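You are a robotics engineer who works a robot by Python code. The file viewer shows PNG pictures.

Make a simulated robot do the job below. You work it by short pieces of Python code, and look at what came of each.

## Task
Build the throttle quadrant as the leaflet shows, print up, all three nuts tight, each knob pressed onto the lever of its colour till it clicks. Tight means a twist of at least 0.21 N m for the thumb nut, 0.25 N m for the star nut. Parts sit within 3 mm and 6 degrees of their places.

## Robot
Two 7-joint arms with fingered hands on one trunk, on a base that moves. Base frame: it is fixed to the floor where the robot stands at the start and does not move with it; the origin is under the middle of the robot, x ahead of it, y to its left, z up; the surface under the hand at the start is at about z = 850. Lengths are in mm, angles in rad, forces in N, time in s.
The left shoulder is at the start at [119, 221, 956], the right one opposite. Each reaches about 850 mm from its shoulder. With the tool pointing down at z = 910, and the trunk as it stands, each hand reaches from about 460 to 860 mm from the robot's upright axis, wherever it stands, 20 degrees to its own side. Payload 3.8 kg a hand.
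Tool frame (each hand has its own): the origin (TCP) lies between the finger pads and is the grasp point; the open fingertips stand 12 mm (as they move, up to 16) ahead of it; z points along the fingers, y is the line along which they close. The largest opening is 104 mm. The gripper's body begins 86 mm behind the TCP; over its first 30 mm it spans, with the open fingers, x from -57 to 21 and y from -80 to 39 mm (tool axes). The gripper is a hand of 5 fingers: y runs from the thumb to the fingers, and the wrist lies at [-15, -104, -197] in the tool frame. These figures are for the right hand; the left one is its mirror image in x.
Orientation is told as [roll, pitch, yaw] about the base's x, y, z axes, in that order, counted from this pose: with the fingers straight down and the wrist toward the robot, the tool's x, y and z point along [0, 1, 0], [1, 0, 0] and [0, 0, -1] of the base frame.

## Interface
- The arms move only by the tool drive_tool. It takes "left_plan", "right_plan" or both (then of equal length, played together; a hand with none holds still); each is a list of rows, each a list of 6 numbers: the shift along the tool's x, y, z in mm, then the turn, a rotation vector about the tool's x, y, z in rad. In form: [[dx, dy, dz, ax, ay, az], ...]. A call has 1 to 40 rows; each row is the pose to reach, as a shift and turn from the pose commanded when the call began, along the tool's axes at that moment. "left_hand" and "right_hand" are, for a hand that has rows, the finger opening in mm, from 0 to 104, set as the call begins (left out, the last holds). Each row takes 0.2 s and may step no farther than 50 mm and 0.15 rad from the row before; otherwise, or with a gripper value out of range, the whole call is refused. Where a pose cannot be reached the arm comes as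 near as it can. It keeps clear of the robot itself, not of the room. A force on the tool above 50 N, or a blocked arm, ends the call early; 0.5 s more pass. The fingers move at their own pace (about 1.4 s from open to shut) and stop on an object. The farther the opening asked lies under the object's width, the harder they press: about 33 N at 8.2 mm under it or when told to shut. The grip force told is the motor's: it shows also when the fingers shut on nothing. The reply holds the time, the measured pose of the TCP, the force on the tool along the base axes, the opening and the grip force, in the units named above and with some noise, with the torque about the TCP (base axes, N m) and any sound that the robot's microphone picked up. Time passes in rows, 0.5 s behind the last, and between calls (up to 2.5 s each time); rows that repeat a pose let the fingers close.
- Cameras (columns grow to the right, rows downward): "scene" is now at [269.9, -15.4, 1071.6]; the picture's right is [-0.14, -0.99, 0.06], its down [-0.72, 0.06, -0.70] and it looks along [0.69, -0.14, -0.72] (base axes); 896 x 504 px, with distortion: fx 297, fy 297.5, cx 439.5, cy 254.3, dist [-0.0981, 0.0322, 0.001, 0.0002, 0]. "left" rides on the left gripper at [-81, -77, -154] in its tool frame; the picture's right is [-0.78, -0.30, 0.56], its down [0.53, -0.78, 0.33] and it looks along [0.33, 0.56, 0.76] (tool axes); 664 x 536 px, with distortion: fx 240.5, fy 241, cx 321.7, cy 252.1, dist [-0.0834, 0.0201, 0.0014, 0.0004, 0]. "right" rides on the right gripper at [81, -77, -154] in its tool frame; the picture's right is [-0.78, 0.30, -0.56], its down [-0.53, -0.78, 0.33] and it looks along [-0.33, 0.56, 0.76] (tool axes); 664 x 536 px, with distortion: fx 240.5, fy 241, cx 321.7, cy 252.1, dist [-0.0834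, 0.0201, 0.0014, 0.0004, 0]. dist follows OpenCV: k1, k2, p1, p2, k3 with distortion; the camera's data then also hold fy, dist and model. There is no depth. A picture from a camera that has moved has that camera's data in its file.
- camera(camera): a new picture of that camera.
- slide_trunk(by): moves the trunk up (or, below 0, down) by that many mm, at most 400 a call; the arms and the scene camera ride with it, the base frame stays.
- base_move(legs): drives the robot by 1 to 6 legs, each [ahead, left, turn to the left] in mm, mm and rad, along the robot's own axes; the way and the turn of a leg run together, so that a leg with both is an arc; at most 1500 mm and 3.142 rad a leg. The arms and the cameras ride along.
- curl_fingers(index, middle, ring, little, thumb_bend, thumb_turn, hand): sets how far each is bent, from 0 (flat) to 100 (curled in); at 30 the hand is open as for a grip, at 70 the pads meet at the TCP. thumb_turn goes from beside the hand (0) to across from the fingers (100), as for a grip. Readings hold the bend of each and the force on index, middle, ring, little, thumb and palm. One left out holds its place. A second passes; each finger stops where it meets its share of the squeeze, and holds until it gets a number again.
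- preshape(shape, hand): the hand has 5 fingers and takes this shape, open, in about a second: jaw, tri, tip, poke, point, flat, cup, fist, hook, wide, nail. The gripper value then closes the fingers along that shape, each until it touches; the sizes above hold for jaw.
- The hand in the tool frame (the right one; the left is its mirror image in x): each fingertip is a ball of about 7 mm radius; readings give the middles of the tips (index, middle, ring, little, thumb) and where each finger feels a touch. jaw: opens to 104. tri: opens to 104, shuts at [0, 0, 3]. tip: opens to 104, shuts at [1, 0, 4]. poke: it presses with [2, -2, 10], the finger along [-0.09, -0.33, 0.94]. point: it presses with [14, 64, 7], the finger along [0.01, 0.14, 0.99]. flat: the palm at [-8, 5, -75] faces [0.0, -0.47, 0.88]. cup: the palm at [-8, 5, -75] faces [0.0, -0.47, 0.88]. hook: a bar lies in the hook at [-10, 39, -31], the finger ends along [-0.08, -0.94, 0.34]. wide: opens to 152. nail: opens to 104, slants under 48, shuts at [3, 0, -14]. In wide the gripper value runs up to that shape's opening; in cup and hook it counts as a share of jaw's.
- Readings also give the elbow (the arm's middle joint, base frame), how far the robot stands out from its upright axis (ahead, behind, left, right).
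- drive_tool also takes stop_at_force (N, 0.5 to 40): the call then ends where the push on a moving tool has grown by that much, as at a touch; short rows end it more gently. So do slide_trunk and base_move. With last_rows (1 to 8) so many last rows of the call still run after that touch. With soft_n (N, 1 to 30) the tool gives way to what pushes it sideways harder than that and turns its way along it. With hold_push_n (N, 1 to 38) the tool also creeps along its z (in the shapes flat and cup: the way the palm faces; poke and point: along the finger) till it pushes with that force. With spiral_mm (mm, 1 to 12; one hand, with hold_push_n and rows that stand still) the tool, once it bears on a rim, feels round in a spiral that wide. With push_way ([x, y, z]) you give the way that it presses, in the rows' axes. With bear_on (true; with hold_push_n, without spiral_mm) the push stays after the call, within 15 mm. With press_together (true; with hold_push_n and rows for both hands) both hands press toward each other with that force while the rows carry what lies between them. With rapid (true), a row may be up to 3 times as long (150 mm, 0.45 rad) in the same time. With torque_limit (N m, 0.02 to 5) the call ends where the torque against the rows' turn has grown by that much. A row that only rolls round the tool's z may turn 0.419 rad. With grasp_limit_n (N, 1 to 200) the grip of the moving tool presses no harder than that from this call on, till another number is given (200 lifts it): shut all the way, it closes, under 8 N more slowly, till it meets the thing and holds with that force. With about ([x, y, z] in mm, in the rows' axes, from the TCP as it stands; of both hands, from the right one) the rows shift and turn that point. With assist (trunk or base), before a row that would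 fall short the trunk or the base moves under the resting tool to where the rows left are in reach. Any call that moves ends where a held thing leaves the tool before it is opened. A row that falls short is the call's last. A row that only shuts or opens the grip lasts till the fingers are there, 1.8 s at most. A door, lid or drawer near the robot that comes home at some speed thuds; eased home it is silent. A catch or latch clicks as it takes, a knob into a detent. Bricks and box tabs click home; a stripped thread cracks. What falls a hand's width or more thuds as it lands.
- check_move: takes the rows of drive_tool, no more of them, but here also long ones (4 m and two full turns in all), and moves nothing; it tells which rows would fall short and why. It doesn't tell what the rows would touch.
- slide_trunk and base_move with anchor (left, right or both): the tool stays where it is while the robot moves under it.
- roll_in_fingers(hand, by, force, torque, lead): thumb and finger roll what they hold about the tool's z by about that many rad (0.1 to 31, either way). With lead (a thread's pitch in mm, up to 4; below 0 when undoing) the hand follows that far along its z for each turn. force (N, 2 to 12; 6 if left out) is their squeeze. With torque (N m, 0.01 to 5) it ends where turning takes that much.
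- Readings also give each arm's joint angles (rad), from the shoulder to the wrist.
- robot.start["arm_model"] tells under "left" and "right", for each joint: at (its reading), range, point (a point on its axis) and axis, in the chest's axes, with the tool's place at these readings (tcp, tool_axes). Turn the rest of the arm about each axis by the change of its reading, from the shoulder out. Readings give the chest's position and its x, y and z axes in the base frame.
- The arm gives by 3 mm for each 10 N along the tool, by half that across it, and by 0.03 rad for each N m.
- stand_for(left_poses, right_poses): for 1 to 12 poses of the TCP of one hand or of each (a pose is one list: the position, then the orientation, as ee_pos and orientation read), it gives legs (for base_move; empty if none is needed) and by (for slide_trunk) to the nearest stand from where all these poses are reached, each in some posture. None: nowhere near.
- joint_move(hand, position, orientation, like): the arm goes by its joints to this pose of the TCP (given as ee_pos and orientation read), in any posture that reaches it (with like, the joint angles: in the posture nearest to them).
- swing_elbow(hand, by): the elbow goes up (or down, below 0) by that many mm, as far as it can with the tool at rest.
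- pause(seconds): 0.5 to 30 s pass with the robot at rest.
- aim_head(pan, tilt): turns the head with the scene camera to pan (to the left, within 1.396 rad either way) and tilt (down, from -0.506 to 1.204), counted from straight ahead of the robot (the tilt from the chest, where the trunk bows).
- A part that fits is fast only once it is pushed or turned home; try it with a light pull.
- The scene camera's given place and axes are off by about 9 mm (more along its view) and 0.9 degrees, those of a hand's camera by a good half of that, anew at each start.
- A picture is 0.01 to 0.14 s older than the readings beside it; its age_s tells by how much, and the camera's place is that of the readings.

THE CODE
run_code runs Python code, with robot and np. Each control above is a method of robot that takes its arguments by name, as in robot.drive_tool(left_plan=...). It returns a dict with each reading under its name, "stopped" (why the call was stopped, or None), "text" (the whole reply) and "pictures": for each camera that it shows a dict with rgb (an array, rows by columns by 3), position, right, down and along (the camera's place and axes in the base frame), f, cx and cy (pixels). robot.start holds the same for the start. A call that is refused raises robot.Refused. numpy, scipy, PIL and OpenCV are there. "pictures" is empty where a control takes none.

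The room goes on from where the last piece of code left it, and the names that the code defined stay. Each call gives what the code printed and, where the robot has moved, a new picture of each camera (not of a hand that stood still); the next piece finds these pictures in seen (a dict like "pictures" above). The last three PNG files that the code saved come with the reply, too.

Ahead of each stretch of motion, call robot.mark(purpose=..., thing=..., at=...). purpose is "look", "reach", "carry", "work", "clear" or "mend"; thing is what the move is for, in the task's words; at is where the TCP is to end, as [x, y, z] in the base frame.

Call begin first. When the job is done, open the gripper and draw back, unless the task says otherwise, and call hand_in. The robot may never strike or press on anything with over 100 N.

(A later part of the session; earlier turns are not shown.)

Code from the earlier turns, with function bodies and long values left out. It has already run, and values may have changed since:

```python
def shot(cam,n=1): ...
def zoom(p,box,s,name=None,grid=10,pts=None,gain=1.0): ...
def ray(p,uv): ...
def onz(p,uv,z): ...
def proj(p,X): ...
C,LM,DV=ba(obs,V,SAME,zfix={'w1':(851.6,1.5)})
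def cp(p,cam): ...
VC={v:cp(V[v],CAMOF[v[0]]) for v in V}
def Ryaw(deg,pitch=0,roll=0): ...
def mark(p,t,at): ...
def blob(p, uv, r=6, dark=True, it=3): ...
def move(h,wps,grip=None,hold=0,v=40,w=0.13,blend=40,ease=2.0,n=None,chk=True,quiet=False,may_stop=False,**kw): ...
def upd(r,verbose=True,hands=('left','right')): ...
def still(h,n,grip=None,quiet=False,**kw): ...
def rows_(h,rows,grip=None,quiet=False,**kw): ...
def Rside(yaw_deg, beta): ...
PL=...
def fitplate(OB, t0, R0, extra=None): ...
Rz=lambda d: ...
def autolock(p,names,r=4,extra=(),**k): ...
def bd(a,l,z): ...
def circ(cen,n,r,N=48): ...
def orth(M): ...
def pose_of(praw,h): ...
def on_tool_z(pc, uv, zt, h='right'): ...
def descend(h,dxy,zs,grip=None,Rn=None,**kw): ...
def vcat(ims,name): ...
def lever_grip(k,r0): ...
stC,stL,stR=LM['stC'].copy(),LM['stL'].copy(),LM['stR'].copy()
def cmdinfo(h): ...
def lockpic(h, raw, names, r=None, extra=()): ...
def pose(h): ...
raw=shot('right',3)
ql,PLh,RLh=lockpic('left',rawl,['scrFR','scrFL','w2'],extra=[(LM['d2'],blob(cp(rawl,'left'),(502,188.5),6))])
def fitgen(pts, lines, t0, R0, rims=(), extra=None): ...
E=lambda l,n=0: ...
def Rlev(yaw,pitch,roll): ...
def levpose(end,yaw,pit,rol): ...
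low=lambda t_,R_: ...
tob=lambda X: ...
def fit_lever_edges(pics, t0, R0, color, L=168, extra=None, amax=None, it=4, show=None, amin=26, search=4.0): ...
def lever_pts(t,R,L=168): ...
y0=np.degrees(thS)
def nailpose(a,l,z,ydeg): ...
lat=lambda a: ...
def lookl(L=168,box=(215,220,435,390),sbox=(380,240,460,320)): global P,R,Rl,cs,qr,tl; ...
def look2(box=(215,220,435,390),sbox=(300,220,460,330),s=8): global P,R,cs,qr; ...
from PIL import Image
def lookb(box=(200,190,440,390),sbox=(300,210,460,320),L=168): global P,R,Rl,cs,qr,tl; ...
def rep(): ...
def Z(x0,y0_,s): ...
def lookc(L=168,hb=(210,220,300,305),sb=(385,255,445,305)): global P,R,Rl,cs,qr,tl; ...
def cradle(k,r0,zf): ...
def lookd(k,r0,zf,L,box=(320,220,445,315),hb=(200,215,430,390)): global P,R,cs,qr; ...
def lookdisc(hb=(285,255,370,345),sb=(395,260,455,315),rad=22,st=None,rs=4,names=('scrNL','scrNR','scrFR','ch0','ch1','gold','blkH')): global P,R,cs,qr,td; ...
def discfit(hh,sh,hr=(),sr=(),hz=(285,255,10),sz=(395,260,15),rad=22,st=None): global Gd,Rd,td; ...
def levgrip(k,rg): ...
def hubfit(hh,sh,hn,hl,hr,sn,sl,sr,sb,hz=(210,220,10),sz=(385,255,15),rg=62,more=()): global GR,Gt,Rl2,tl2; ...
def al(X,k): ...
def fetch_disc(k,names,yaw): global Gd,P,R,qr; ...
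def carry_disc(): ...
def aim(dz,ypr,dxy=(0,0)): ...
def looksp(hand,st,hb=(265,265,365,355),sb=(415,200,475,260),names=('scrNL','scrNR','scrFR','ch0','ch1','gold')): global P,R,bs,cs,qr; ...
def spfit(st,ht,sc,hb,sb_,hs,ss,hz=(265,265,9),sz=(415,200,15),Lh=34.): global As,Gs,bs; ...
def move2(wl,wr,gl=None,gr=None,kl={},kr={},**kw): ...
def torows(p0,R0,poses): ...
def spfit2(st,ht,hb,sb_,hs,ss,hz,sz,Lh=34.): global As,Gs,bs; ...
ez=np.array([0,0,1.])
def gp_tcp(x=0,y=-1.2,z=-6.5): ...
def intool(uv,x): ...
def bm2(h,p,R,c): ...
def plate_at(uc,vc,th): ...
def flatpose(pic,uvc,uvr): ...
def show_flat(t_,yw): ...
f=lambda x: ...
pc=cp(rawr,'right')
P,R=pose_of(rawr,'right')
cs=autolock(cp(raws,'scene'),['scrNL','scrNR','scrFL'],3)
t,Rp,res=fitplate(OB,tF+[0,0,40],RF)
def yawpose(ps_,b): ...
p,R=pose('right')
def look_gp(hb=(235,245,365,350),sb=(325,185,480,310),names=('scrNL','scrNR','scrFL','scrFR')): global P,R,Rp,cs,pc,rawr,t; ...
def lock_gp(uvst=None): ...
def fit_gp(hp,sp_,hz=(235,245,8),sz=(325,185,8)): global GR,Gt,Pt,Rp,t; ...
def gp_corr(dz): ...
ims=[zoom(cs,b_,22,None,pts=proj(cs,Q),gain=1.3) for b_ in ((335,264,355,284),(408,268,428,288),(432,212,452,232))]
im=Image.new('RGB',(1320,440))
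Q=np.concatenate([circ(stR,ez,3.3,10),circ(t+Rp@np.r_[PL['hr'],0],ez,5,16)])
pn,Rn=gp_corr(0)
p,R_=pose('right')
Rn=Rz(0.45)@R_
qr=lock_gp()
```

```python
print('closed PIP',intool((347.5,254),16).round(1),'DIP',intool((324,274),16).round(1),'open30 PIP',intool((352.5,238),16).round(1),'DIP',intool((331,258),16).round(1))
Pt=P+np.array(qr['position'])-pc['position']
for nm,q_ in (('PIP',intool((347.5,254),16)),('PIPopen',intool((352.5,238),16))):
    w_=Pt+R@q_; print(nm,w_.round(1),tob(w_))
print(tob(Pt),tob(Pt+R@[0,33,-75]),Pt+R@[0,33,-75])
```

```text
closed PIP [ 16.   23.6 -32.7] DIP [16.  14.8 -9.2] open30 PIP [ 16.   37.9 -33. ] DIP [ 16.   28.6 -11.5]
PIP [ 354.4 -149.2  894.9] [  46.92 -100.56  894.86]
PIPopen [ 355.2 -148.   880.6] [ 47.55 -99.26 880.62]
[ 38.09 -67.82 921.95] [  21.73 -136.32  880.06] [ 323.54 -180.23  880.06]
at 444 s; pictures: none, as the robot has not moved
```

```python
r=descend('right',(0,0),[1.5,3,4.2],stop_at_force=3.0)
p,R=pose('right'); yw_=np.degrees(np.arctan2(R[1,2],R[0,2])); bk=-Rside(yw_,0)[:,2]; lf=-R[:,0]*[1,1,0]
mark('clear','green plate',p+70*bk+[0,0,40])
r=move('right',[(p+2*bk,Rside(yw_,-4))],grip=14,n=3,hold=1,may_stop=True)
p,R=pose('right')
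r=move('right',[(p+22*bk+2*lf,Rside(yw_,0)),(p+48*bk+6*lf+[0,0,3],Rside(yw_,4))],v=9,w=0.03,blend=10,stop_at_force=6)
raws=shot('scene',8); cs=autolock(cp(raws,'scene'),['scrNL','scrFL','scrFR'],3); rawr=shot('right',6); pc=cp(rawr,'right')
Q=np.array([bd(*PL[k],911) for k in PL])
zoom(cs,(325,200,480,320),8,'b.png',pts=proj(cs,Q),gain=1.3); zoom(pc,(200,220,360,350),7,'a.png',gain=1.5)
```

```text
t445.0 right [ 347.  -112.7  919.9] [169.3  83.   55.6] F [-0.2, -0.2, -1.3] T [-0.09, 0.05, 0.01] w 0.0 g 33.0 ff [16.4, 17.7, 0.0, 0.1, 31.5, 0.1] q [ 1.82  0.74 -2.22  1.76 -0.24  0.83 -1.91]
  >> right_touch: [[8.9, 1.2, 4.2], [-7.8, 0.6, 5.2], -, -, [1.1, -3.4, 1.5]]
  >> right joints allow a turn about the tool's z of: [1.571, -1.047]
  >> stopped in row 2 (right hand): the force on the tool changed by as much as was asked; the commanded pose now lies on the row's line, as far along as the tool got
t446.3 right [ 349.1 -114.3  923.1] [178.5  85.8  64.8] F [2.6, -0.2, 7.5] T [-0.26, 0.02, 0.05] w 15.8 g 0.1 ff [0.5, 10.5, 0.0, 0.0, 0.1, 0.0] q [ 1.87  0.72 -2.24  1.78 -0.26  0.83 -1.85]
  >> right_touch: [[18.7, 25.2, -11.1], [-8.0, 51.1, -32.5], -, -, -]
  >> right joints allow a turn about the tool's z of: [1.745, -1.047]
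t448.9 right [ 323.2 -155.8  921.7] [   0.9   86.2 -112.7] F [-0.4, 0.3, -0.5] T [-0.03, 0.0, 0.01] w 14.2 g 0.0 ff [0.1, 0.0, 0.1, 0.0, 0.1, 0.0] q [ 1.88  0.84 -2.17  1.79 -0.53  0.92 -1.67]
  >> right joints allow a turn about the tool's z of: [1.745, -1.047]
relock [-0.2 -0.2  0.1] [-0.07  0.01 -0.01] res 0.04
at 449 s; pictures: scene, right, b.png, a.png
```

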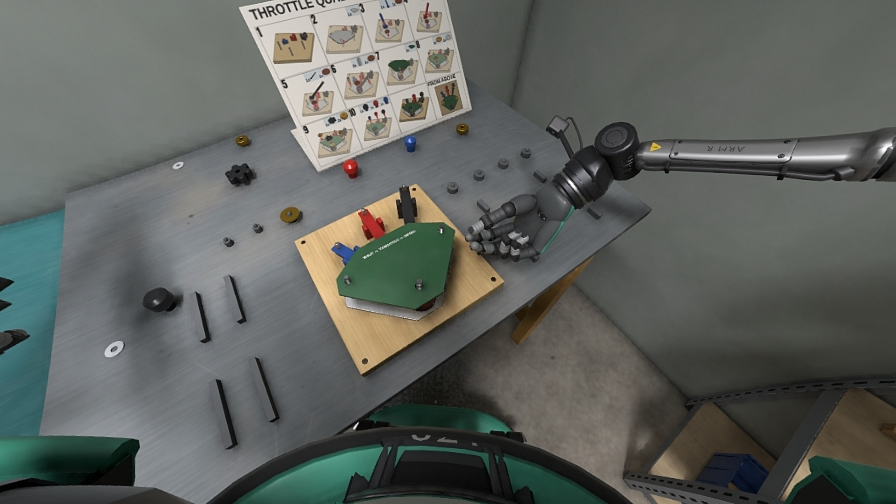

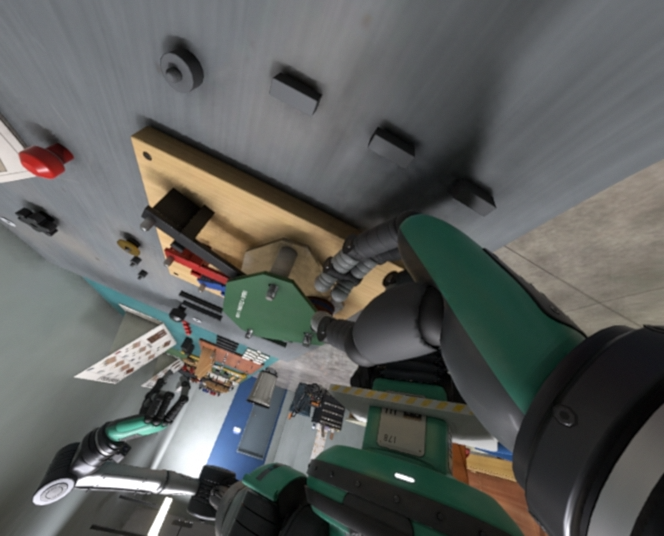

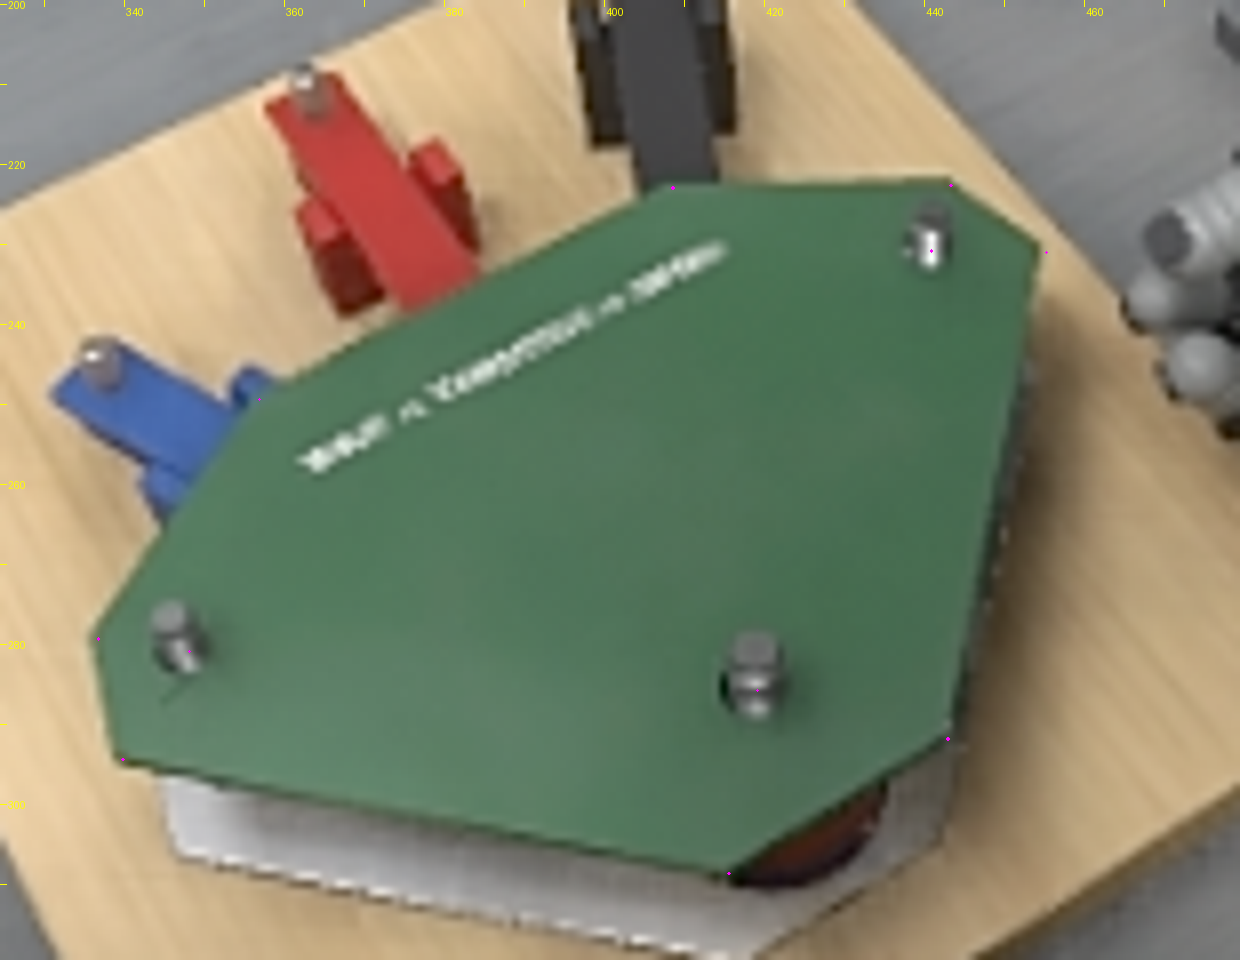

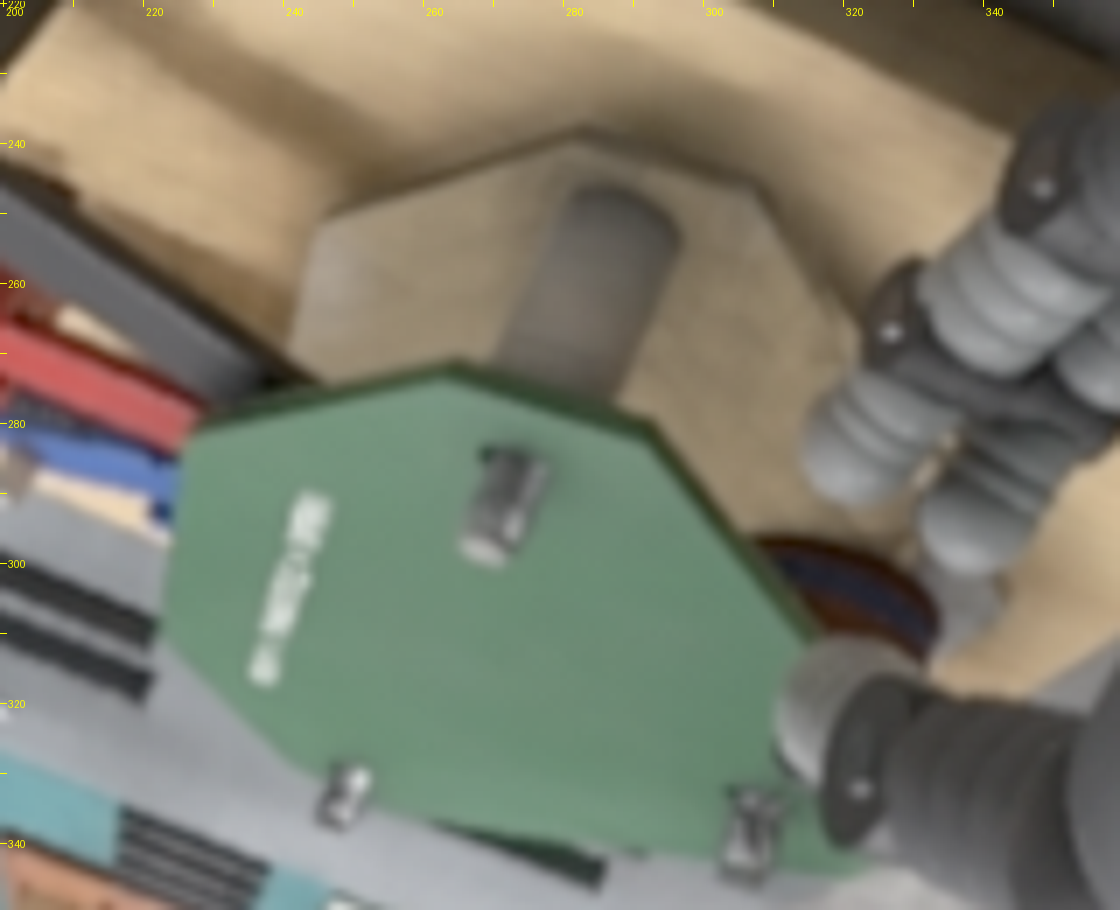

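```python
qr=lock_gp(); P,R=pose_of(rawr,'right')
t=bd(0,0,911); Rp=Rz(y0)
zh=Z(200,220,7); zs=Z(325,200,8)
OB=[(qr,k,zh(*v),1) for k,v in {'c5':(190,438),'c6':(455,378),'c7':(643,440),'c4':(160,632)}.items()]+[(cs,k,zs(*v),1) for k,v in {'c3':(91,635),'c2':(114,757),'c1':(724,872),'c8':(946,735),'c5':(668,184),'c6':(949,178),'c7':(1042,247)}.items()]
t,Rp,res=fitplate(OB,t,Rp); print(res.round(1)); print([ (t+Rp@np.r_[PL[k],0]-bd(*PL[k],911)).round(1) for k in ('hc','hl','hr')])
cen=(LM['leafTL']+LM['leafBR'])/2
for k,p_ in VC.items():
    uv=proj(p_,cen)[0]; d=np.linalg.norm(np.array(p_['position'])-cen); print(k,uv.round(0),round(d),p_['rgb'].shape)
```

```text
[(array([141.1, 154.1]), array([146.8, 155.6])), (array([172.4, 273.2]), array([175.5, 273.3]))]
relock [ 3.  -1.5  2. ] [ 0.02 -0.02 -0.03] res 0.15
[-0.5 -0.8 -0.9  0.2  0.8  0.3 -0.   0.5  0.2  0.1  0.4 -0.1  0.1 -0.2 -0.2  0.1  0.1  0.2 -0.2  0.6  0.1  0.3]
[array([0.5, 0.4, 0.9]), array([0.5, 0.5, 1.1]), array([0.6, 0.5, 0.7])]
S0 [578.  60.] 572 (504, 896, 3)
S1 [466. 217.] 560 (504, 896, 3)
S2 [311. -65.] 579 (504, 896, 3)
S3 [13144. -3480.] 625 (504, 896, 3)
L0 [ 680. -121.] 584 (536, 664, 3)
R0 [320. 219.] 442 (536, 664, 3)
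S4 [778.  -7.] 766 (504, 896, 3)
S5 [638. 242.] 800 (504, 896, 3)
R2 [ 565. 1044.] 751 (536, 664, 3)
R3 [  7377688. -75310521.] 537 (536, 664, 3)
R4 [ 426. -340.] 480 (536, 664, 3)
S6 [379.  62.] 737 (504, 896, 3)
L1 [308. 167.] 462 (536, 664, 3)
R5 [480. 234.] 457 (536, 664, 3)
R6 [440.   3.] 500 (536, 664, 3)
at 449 s; pictures: none, as the robot has not moved
```

```python
zoom(VC['S1'],(340,130,600,320),5,'a.png',gain=1.0)
zoom(cs,(290,30,480,175),7,'b.png',gain=1.0)
```

```text
at 449 s; pictures: a.png, b.png
```

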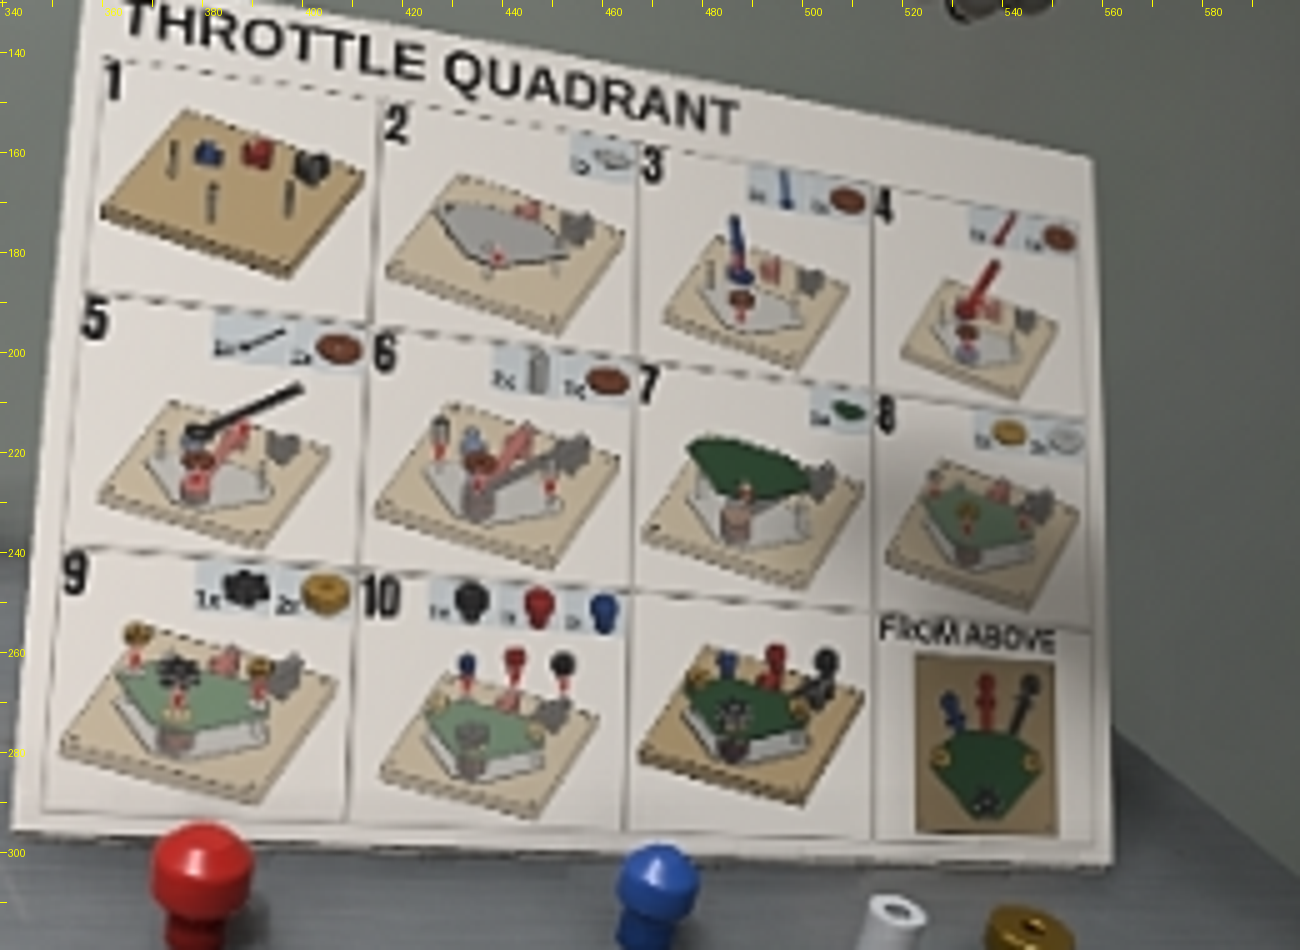

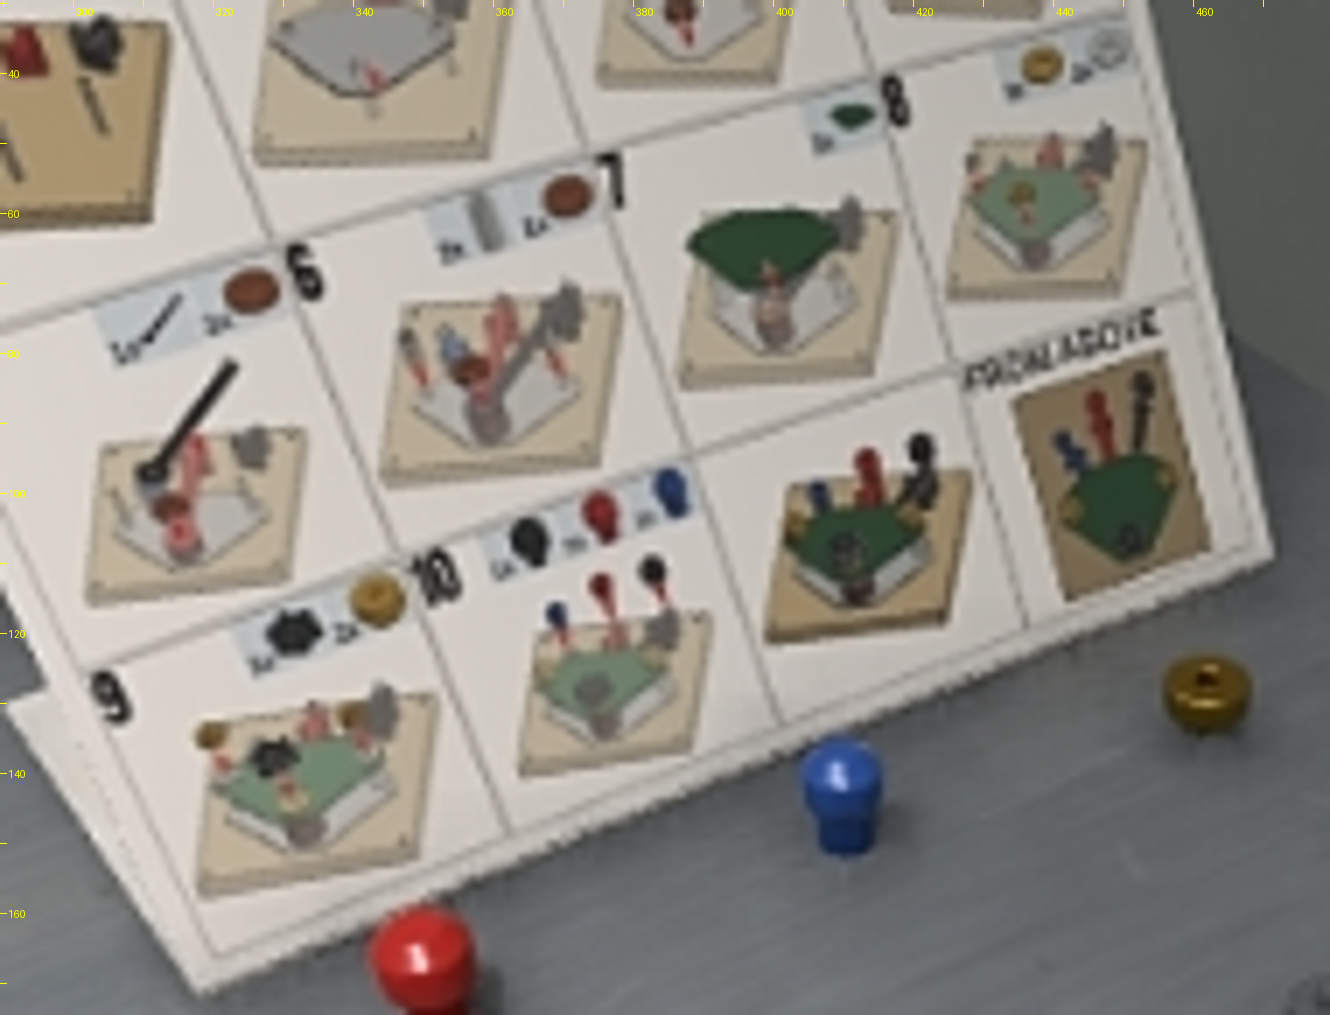

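```python
pl=cp(shot('left',5),'left'); w_=onz(pl,blob(pl,proj(pl,LM['w1'])[0],16),851.5); print('w1 by left cam',w_,LM['w1'])
mark('reach','white washer',LM['w1']+[0,0,-6])
r=upd(robot.preshape(shape='nail',hand='left'),False); print(np.array(r['left_fingertips']))
pr_,Rr_=pose('right')
Rw=Ryaw(-178)
r=move2([(LM['w1']+[-2,-2,70],Rw),(LM['w1']+[-2,-2,22],Rw)],[(pr_+40*bk+[0,0,22],Rr_)],gl=34,kl=dict(v=25,hold=2),kr=dict(v=15))
print(cmdinfo('left')[2].round(1))
rawl=shot('left',5); pl=cp(rawl,'left'); zoom(pl,(260,230,400,360),7,'a.png',gain=1.1,pts=proj(pl,circ(LM['w1'],ez,12,20)))
```

```text
w1 by left cam [585.02 346.07 851.5 ] [587.36 345.24 850.96]
[[ -1.3  57.    1.9]
 [  9.1  -3.7 -42. ]
 [ 25.   -7.8 -54.5]
 [ 36.3  -7.9 -62. ]
 [  0.3 -57.5   1.7]]
t454.7 left [585.4 344.6 871.5] [   0.    -0.1 -178.1] F [0.1, 0.2, 0.3] T [0.01, -0.01, 0.03] w 34.5 g 0.1 ff [0.0, 0.0, 0.0, 0.0, 0.1, 0.0] q [ 1.32  1.92 -1.58  1.83  2.04 -1.68 -2.43]
t454.7 right [ 307.  -193.5  945. ] [   0.5   86.1 -113.1] F [1.1, 0.9, 0.4] T [0.03, -0.03, -0.01] w 14.2 g 0.0 ff [0.0, 0.1, 0.1, 0.1, 0.1, 0.1] q [ 1.92  0.91 -2.15  1.74 -0.53  1.05 -1.7 ]
  >> left_mean force: [0.2, 0.5, 0.0]
  >> right_mean force: [0.25, 0.22, 0.09]
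  >> left joints allow a turn about the tool's z of: [0.873, -2.793]
  >> right joints allow a turn about the tool's z of: [1.396, -1.047]
[[ -2.   24.1 -13.8]
 [  9.   -4.1 -46.8]
 [ 25.   -6.6 -55.8]
 [ 36.   -8.1 -61.8]
 [ -2.  -24.9 -14.8]]
at 455 s; pictures: scene, right, left, a.png
```

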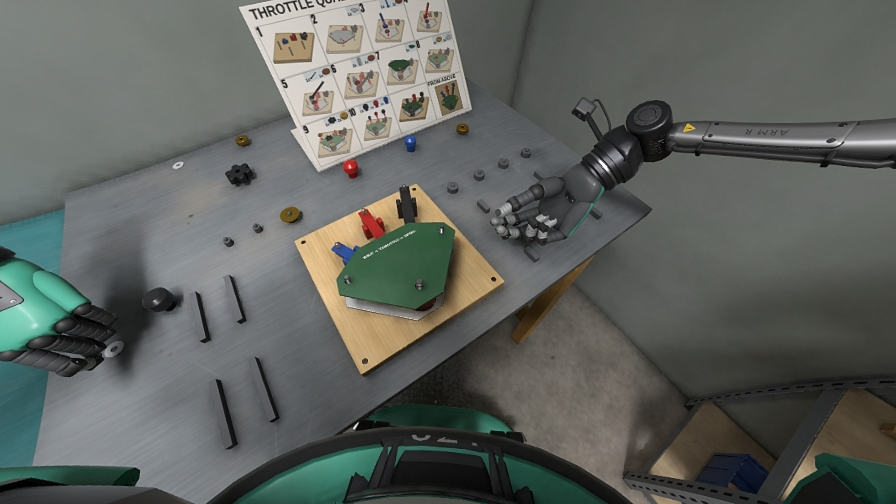

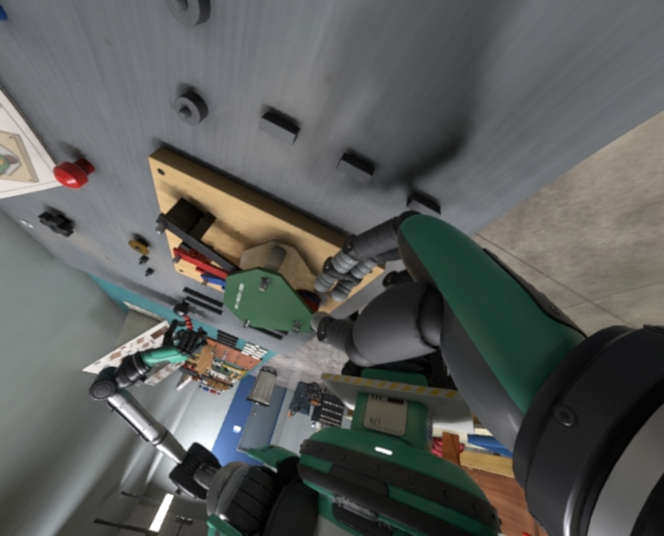

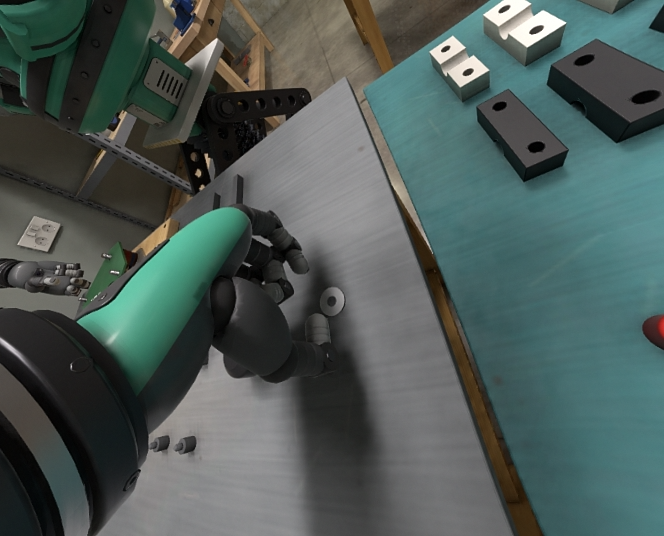

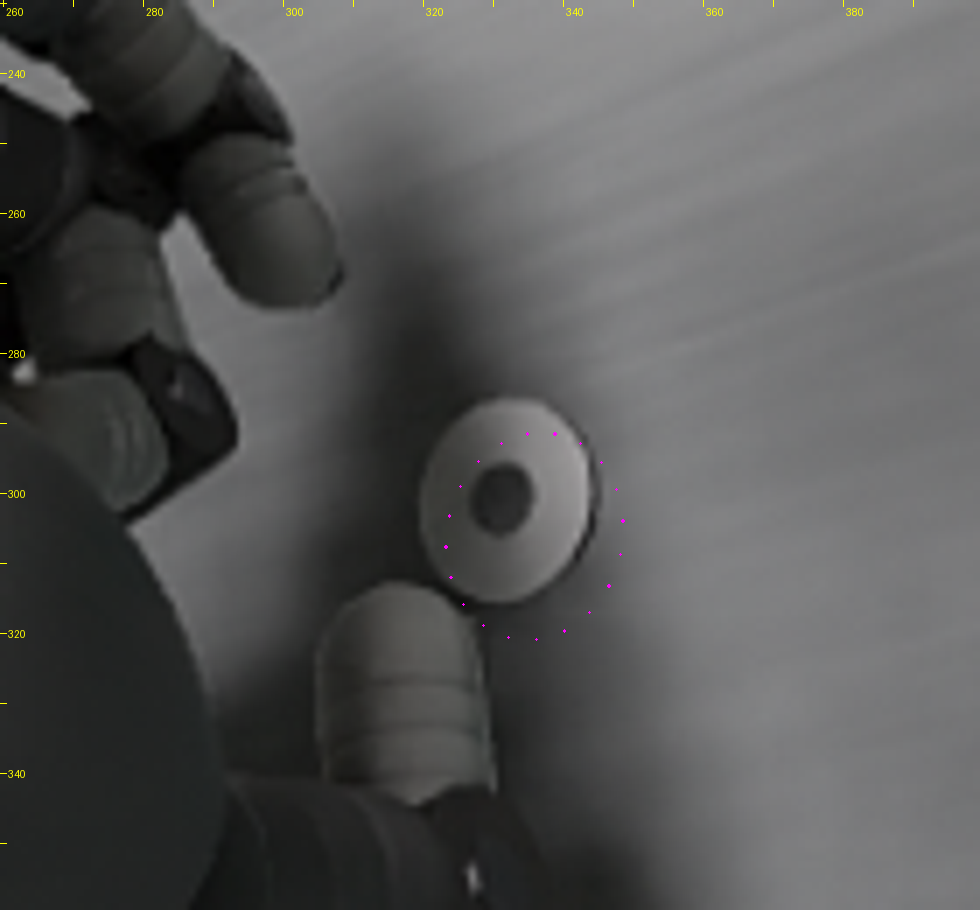

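```python
P,R=pose_of(rawl,'left'); T=cmdinfo('left')[2]
def intool2(pic,P,R,uv,z):
    o=(np.array(pic['position'])-P)@R; d=ray(pic,uv)[0]@R; return o+d*(z-o[2])/d[2]
zl=Z(260,230,7)
print('tips seen',intool2(pl,P,R,zl(285,250),-14).round(1),intool2(pl,P,R,zl(398,660),-14.8).round(1))
for z in (18,20,22): 
    c_=intool2(pl,P,R,zl(505,500),z); a_=intool2(pl,P,R,zl(516,398),z); b_=intool2(pl,P,R,zl(496,602),z); print(z,c_.round(1),np.linalg.norm(a_-b_).round(2))
print(P,pose('left')[0])
zoom(pl,(280,240,360,345),10,'a.png',gain=1.4,pts=proj(pl,np.r_[P+T[[0,4]]@R.T,circ(P+R@T[0],np.array(pl['along']),6.5,16),circ(P+R@T[4],np.array(pl['along']),7.8,16)]))
```

```text
tips seen [ -1.7  25.5 -14. ] [ -0.5 -21.7 -14.8]
18 [-1.1  1.3 18. ] 23.67
20 [-0.1  2.2 20. ] 23.95
22 [ 0.8  3.1 22. ] 24.23
[584.93 344.19 872.85] [585.27 343.37 872.93]
at 455 s; pictures: a.png
```

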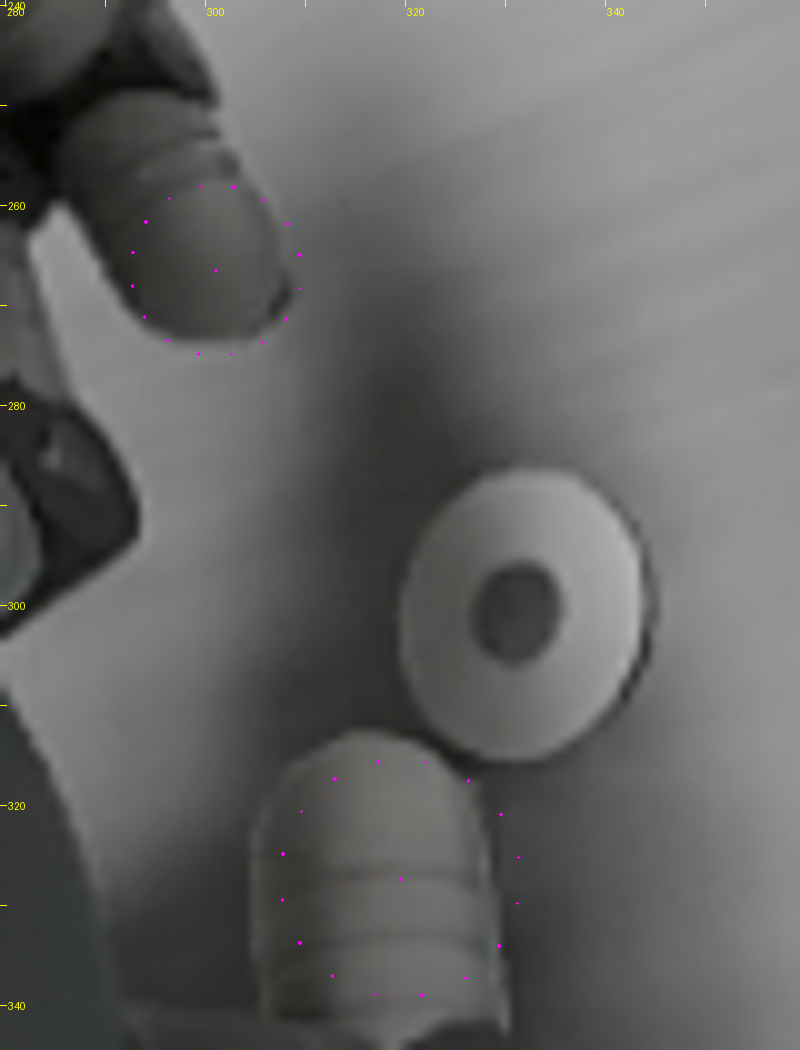

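```python
def nail_pick(h,dxy_tool,dz,lift=(3,10,18,26)):
    p,R=pose(h); d=R@np.r_[dxy_tool,0]
    r=move(h,[(p+d-[0,0,dz-4],R)],v=10,quiet=True)
    r=still(h,4,hold_push_n=3)
    r=still(h,4,grip=0,grasp_limit_n=5,hold_push_n=3); print(cmdinfo(h)[2][[0,4]].round(1))
    return r
r=nail_pick('left',(1.5,0.9),29.3)
rawl=shot('left',5); pl=cp(rawl,'left'); zoom(pl,(270,240,350,345),10,'a.png',gain=1.5)
```

```text
t457.1 left [583.7 341.  843.5] [   0.    -0.1 -178.1] F [-0.1, 0.5, 0.5] T [-0.03, 0.04, -0.05] w 34.5 g 0.0 ff [0.3, 0.1, 0.0, 0.0, 0.1, 0.0] q [ 1.29  1.88 -1.63  1.8   2.03 -1.6  -2.45]
  >> left_mean force: [0.01, 0.07, 0.32]
  >> right_mean force: [0.13, -0.35, -0.28]
  >> left joints allow a turn about the tool's z of: [0.873, -2.967]
t459.6 left [584.4 340.5 844.3] [   0.    -0.1 -178.1] F [0.3, 0.7, 0.6] T [-0.03, -0.01, -0.01] w 15.3 g 5.3 ff [7.0, 0.1, 0.0, 0.0, 7.3, 0.0] q [ 1.29  1.88 -1.63  1.8   2.03 -1.6  -2.46]
  >> left_mean force: [0.74, 0.39, 3.0]
  >> left_touch: [[0.9, 10.9, -7.2], -, -, -, [0.4, -12.5, -7.3]]
  >> right_mean force: [0.08, 0.13, -0.35]
  >> left joints allow a turn about the tool's z of: [0.873, -2.967]
[[ -2.9  15.4 -12.9]
 [ -2.7 -17.7 -13.9]]
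at 460 s; pictures: scene, left, a.png
```

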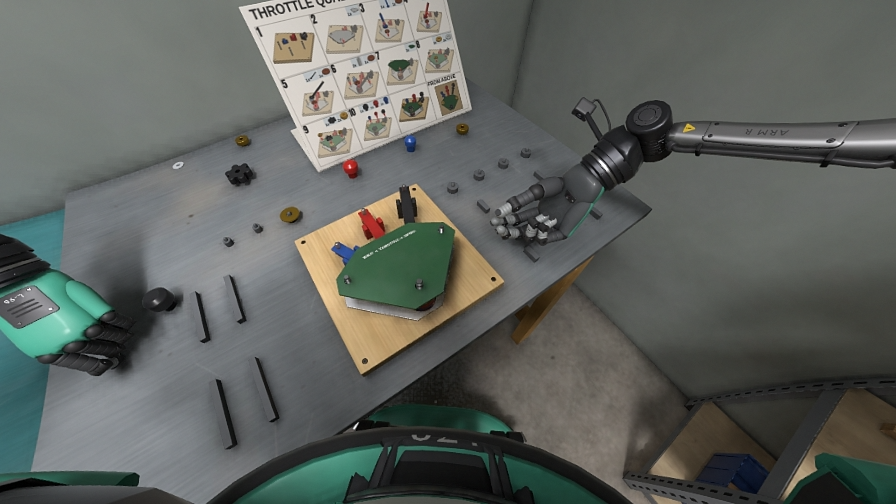

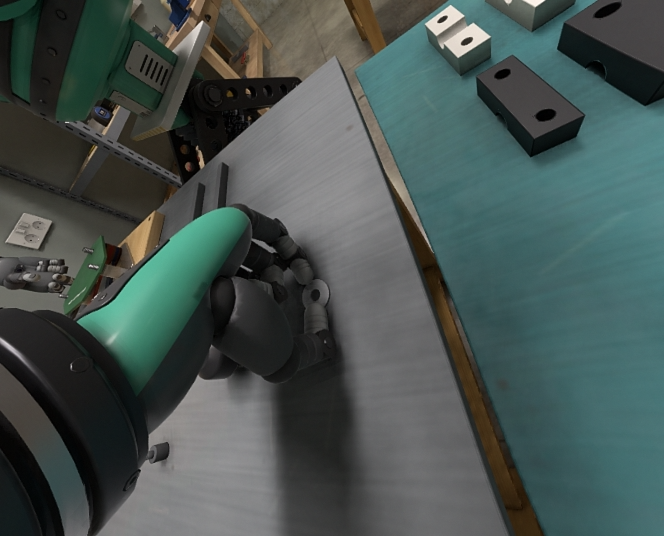

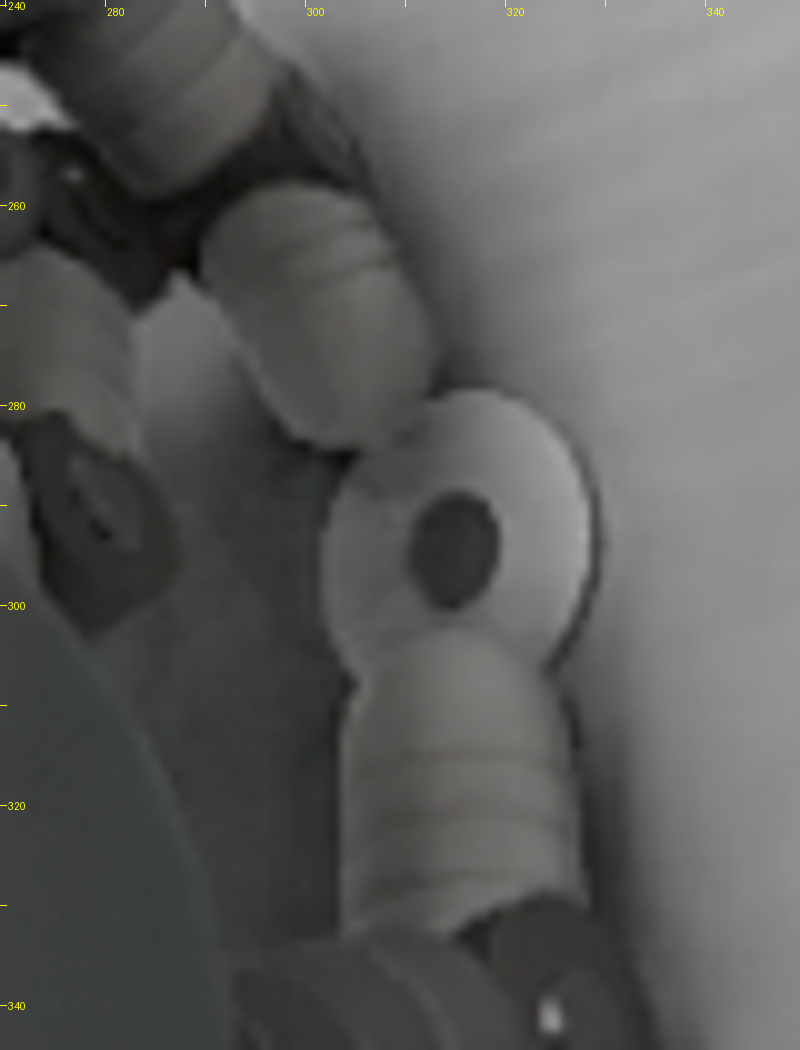

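```python
mark('carry','white washer',stL+[0,0,-17])
r=descend('left',(0,0),[-4,-12,-20,-28,-36])
rawl=shot('left',5); pl=cp(rawl,'left'); zoom(pl,(270,240,350,345),10,'a.png',gain=1.5)
```

```text
t461.0 left [583.8 340.7 880. ] [   0.    -0.1 -178.1] F [-0.4, -0.4, 0.2] T [0.0, 0.03, 0.02] w 15.2 g 5.0 ff [6.2, 0.1, 0.0, 0.1, 6.2, 0.1] q [ 1.31  1.92 -1.55  1.84  2.05 -1.69 -2.42]
  >> left_touch: [[1.0, 10.3, -7.2], -, -, -, [0.7, -12.1, -6.5]]
  >> left joints allow a turn about the tool's z of: [0.873, -2.793]
at 461 s; pictures: scene, left, a.png
```

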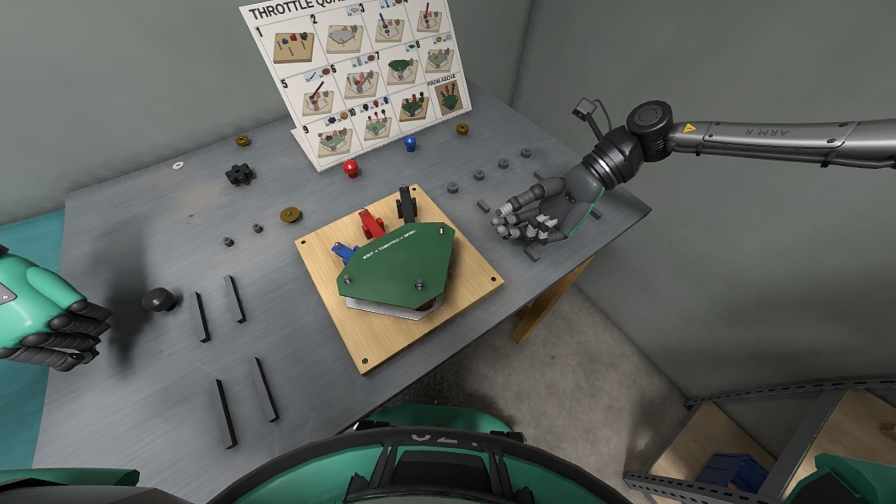

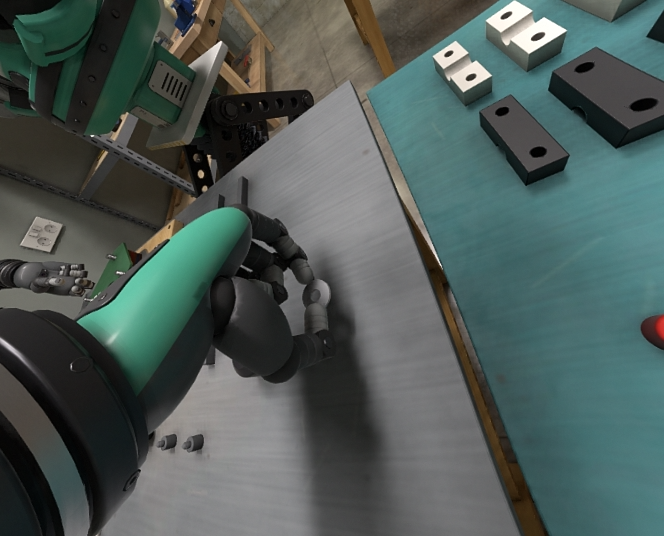

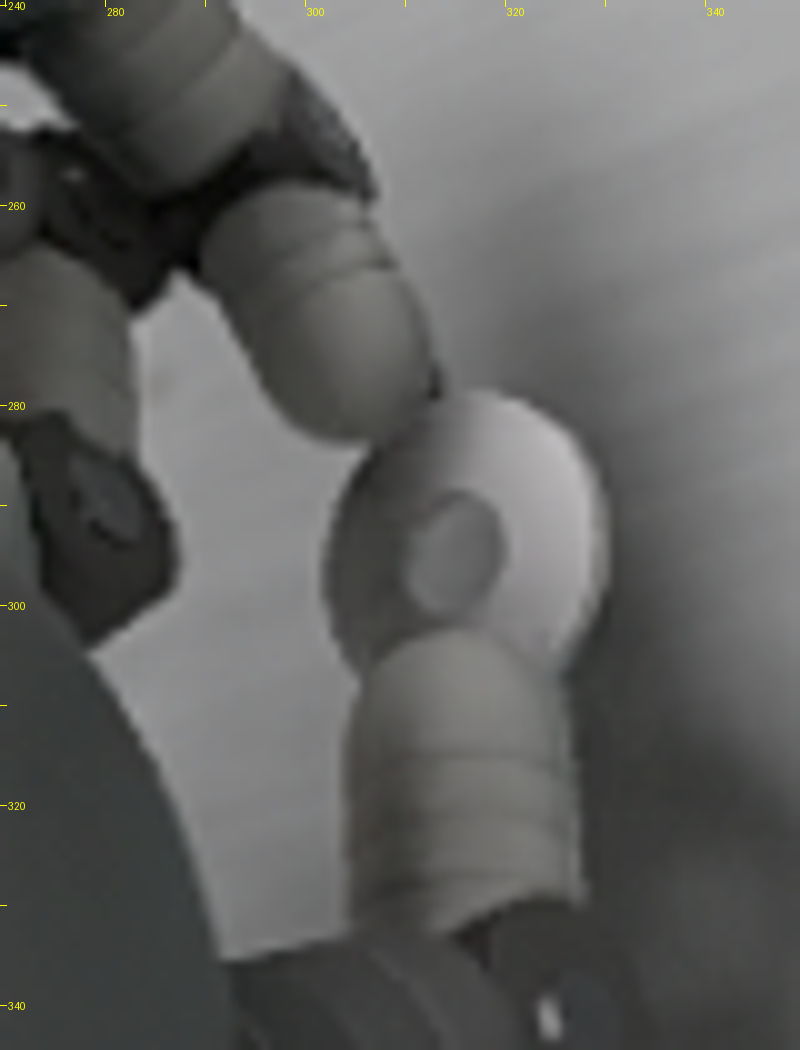

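```python
P,R=pose_of(rawl,'left'); Gw=intool2(pl,P,R,(315.0,294.1),-7.7); print(Gw)
p,R=pose('left'); tgt=stL+[0,0,5.8]-Rw@Gw-[4.6,2.3,-0.8]
r=move('left',[(p+[-25,-25,55],Rw),(tgt+[0,0,24],Rw),(tgt,Rw)],v=40,blend=30,hold=2)
def look_w(st,G,rad=12,rh=4.4,rs=3.3,hb=(285,265,345,325),names=('scrFL','scrFR','scrNL','scrNR','gold'),h='left',other='right',ob=30):
    global ql,P,R,cw,qo,cs,raw
    raw=shot(h,6); ql,P,R=lockpic(h,raw,list(names)); cw=P+R@G; print('top centre - tip',(cw-st).round(2),'true-cmd',(P-pose(h)[0]).round(2))
    Q=np.r_[circ(cw,-R[:,2],rad,24),circ(cw,-R[:,2],rh,12),circ(st,ez,rs,10),circ(np.r_[st[:2],911],ez,rs+.7,10)]
    zoom(ql,hb,15,'a.png',gain=1.5,pts=proj(ql,Q))
    cs=autolock(cp(shot('scene',8),'scene'),['scrNL','scrNR','scrFR'],3); c_=proj(cs,st)[0].round().astype(int)
    zoom(cs,(c_[0]-22,c_[1]-24,c_[0]+22,c_[1]+16),18,'b.png',gain=1.5,pts=proj(cs,Q))
    if other:
        ro=shot(other,8); qo,_,_=lockpic(other,ro,['scrFR','scrFL','scrNR','gold']); c_=proj(qo,st)[0].round().astype(int)
        zoom(qo,(c_[0]-ob,c_[1]-ob,c_[0]+ob,c_[1]+ob),13,'c.png',gain=1.5,pts=proj(qo,Q))
look_w(stL,Gw)
```

```text
[-2.61  1.16 -7.7 ]
t464.2 left [395.7  19.3 921.8] [  -0.1   -0.1 -178.1] F [-0.5, 0.3, 0.2] T [0.01, 0.0, -0.01] w 15.2 g 4.2 ff [5.8, 0.0, 0.0, 0.0, 5.9, 0.0] q [ 1.37  1.11 -1.35  2.13  2.03 -1.4  -1.32]
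  >> left_mean force: [0.32, -0.5, -0.1]
  >> left_touch: [[0.2, 10.1, -7.0], -, -, -, [-1.0, -13.8, -6.5]]
  >> right_mean force: [0.14, -0.45, -0.2]
  >> left joints allow a turn about the tool's z of: [2.269, -1.047]
relock [6.3 2.9 0.7] [ 0.02 -0.04  0.01] res 0.28
top centre - tip [ 1.43 -0.78  6.16] true-cmd [ 6.1   1.5  -0.67]
relock [-0.  -0.   0.3] [-0.04  0.04 -0.04] res 0.08
relock [ 2.6 -0.9  1.9] [ 0.01 -0.02 -0.02] res 0.31
at 464 s; pictures: scene, left, a.png, b.png, c.png
```

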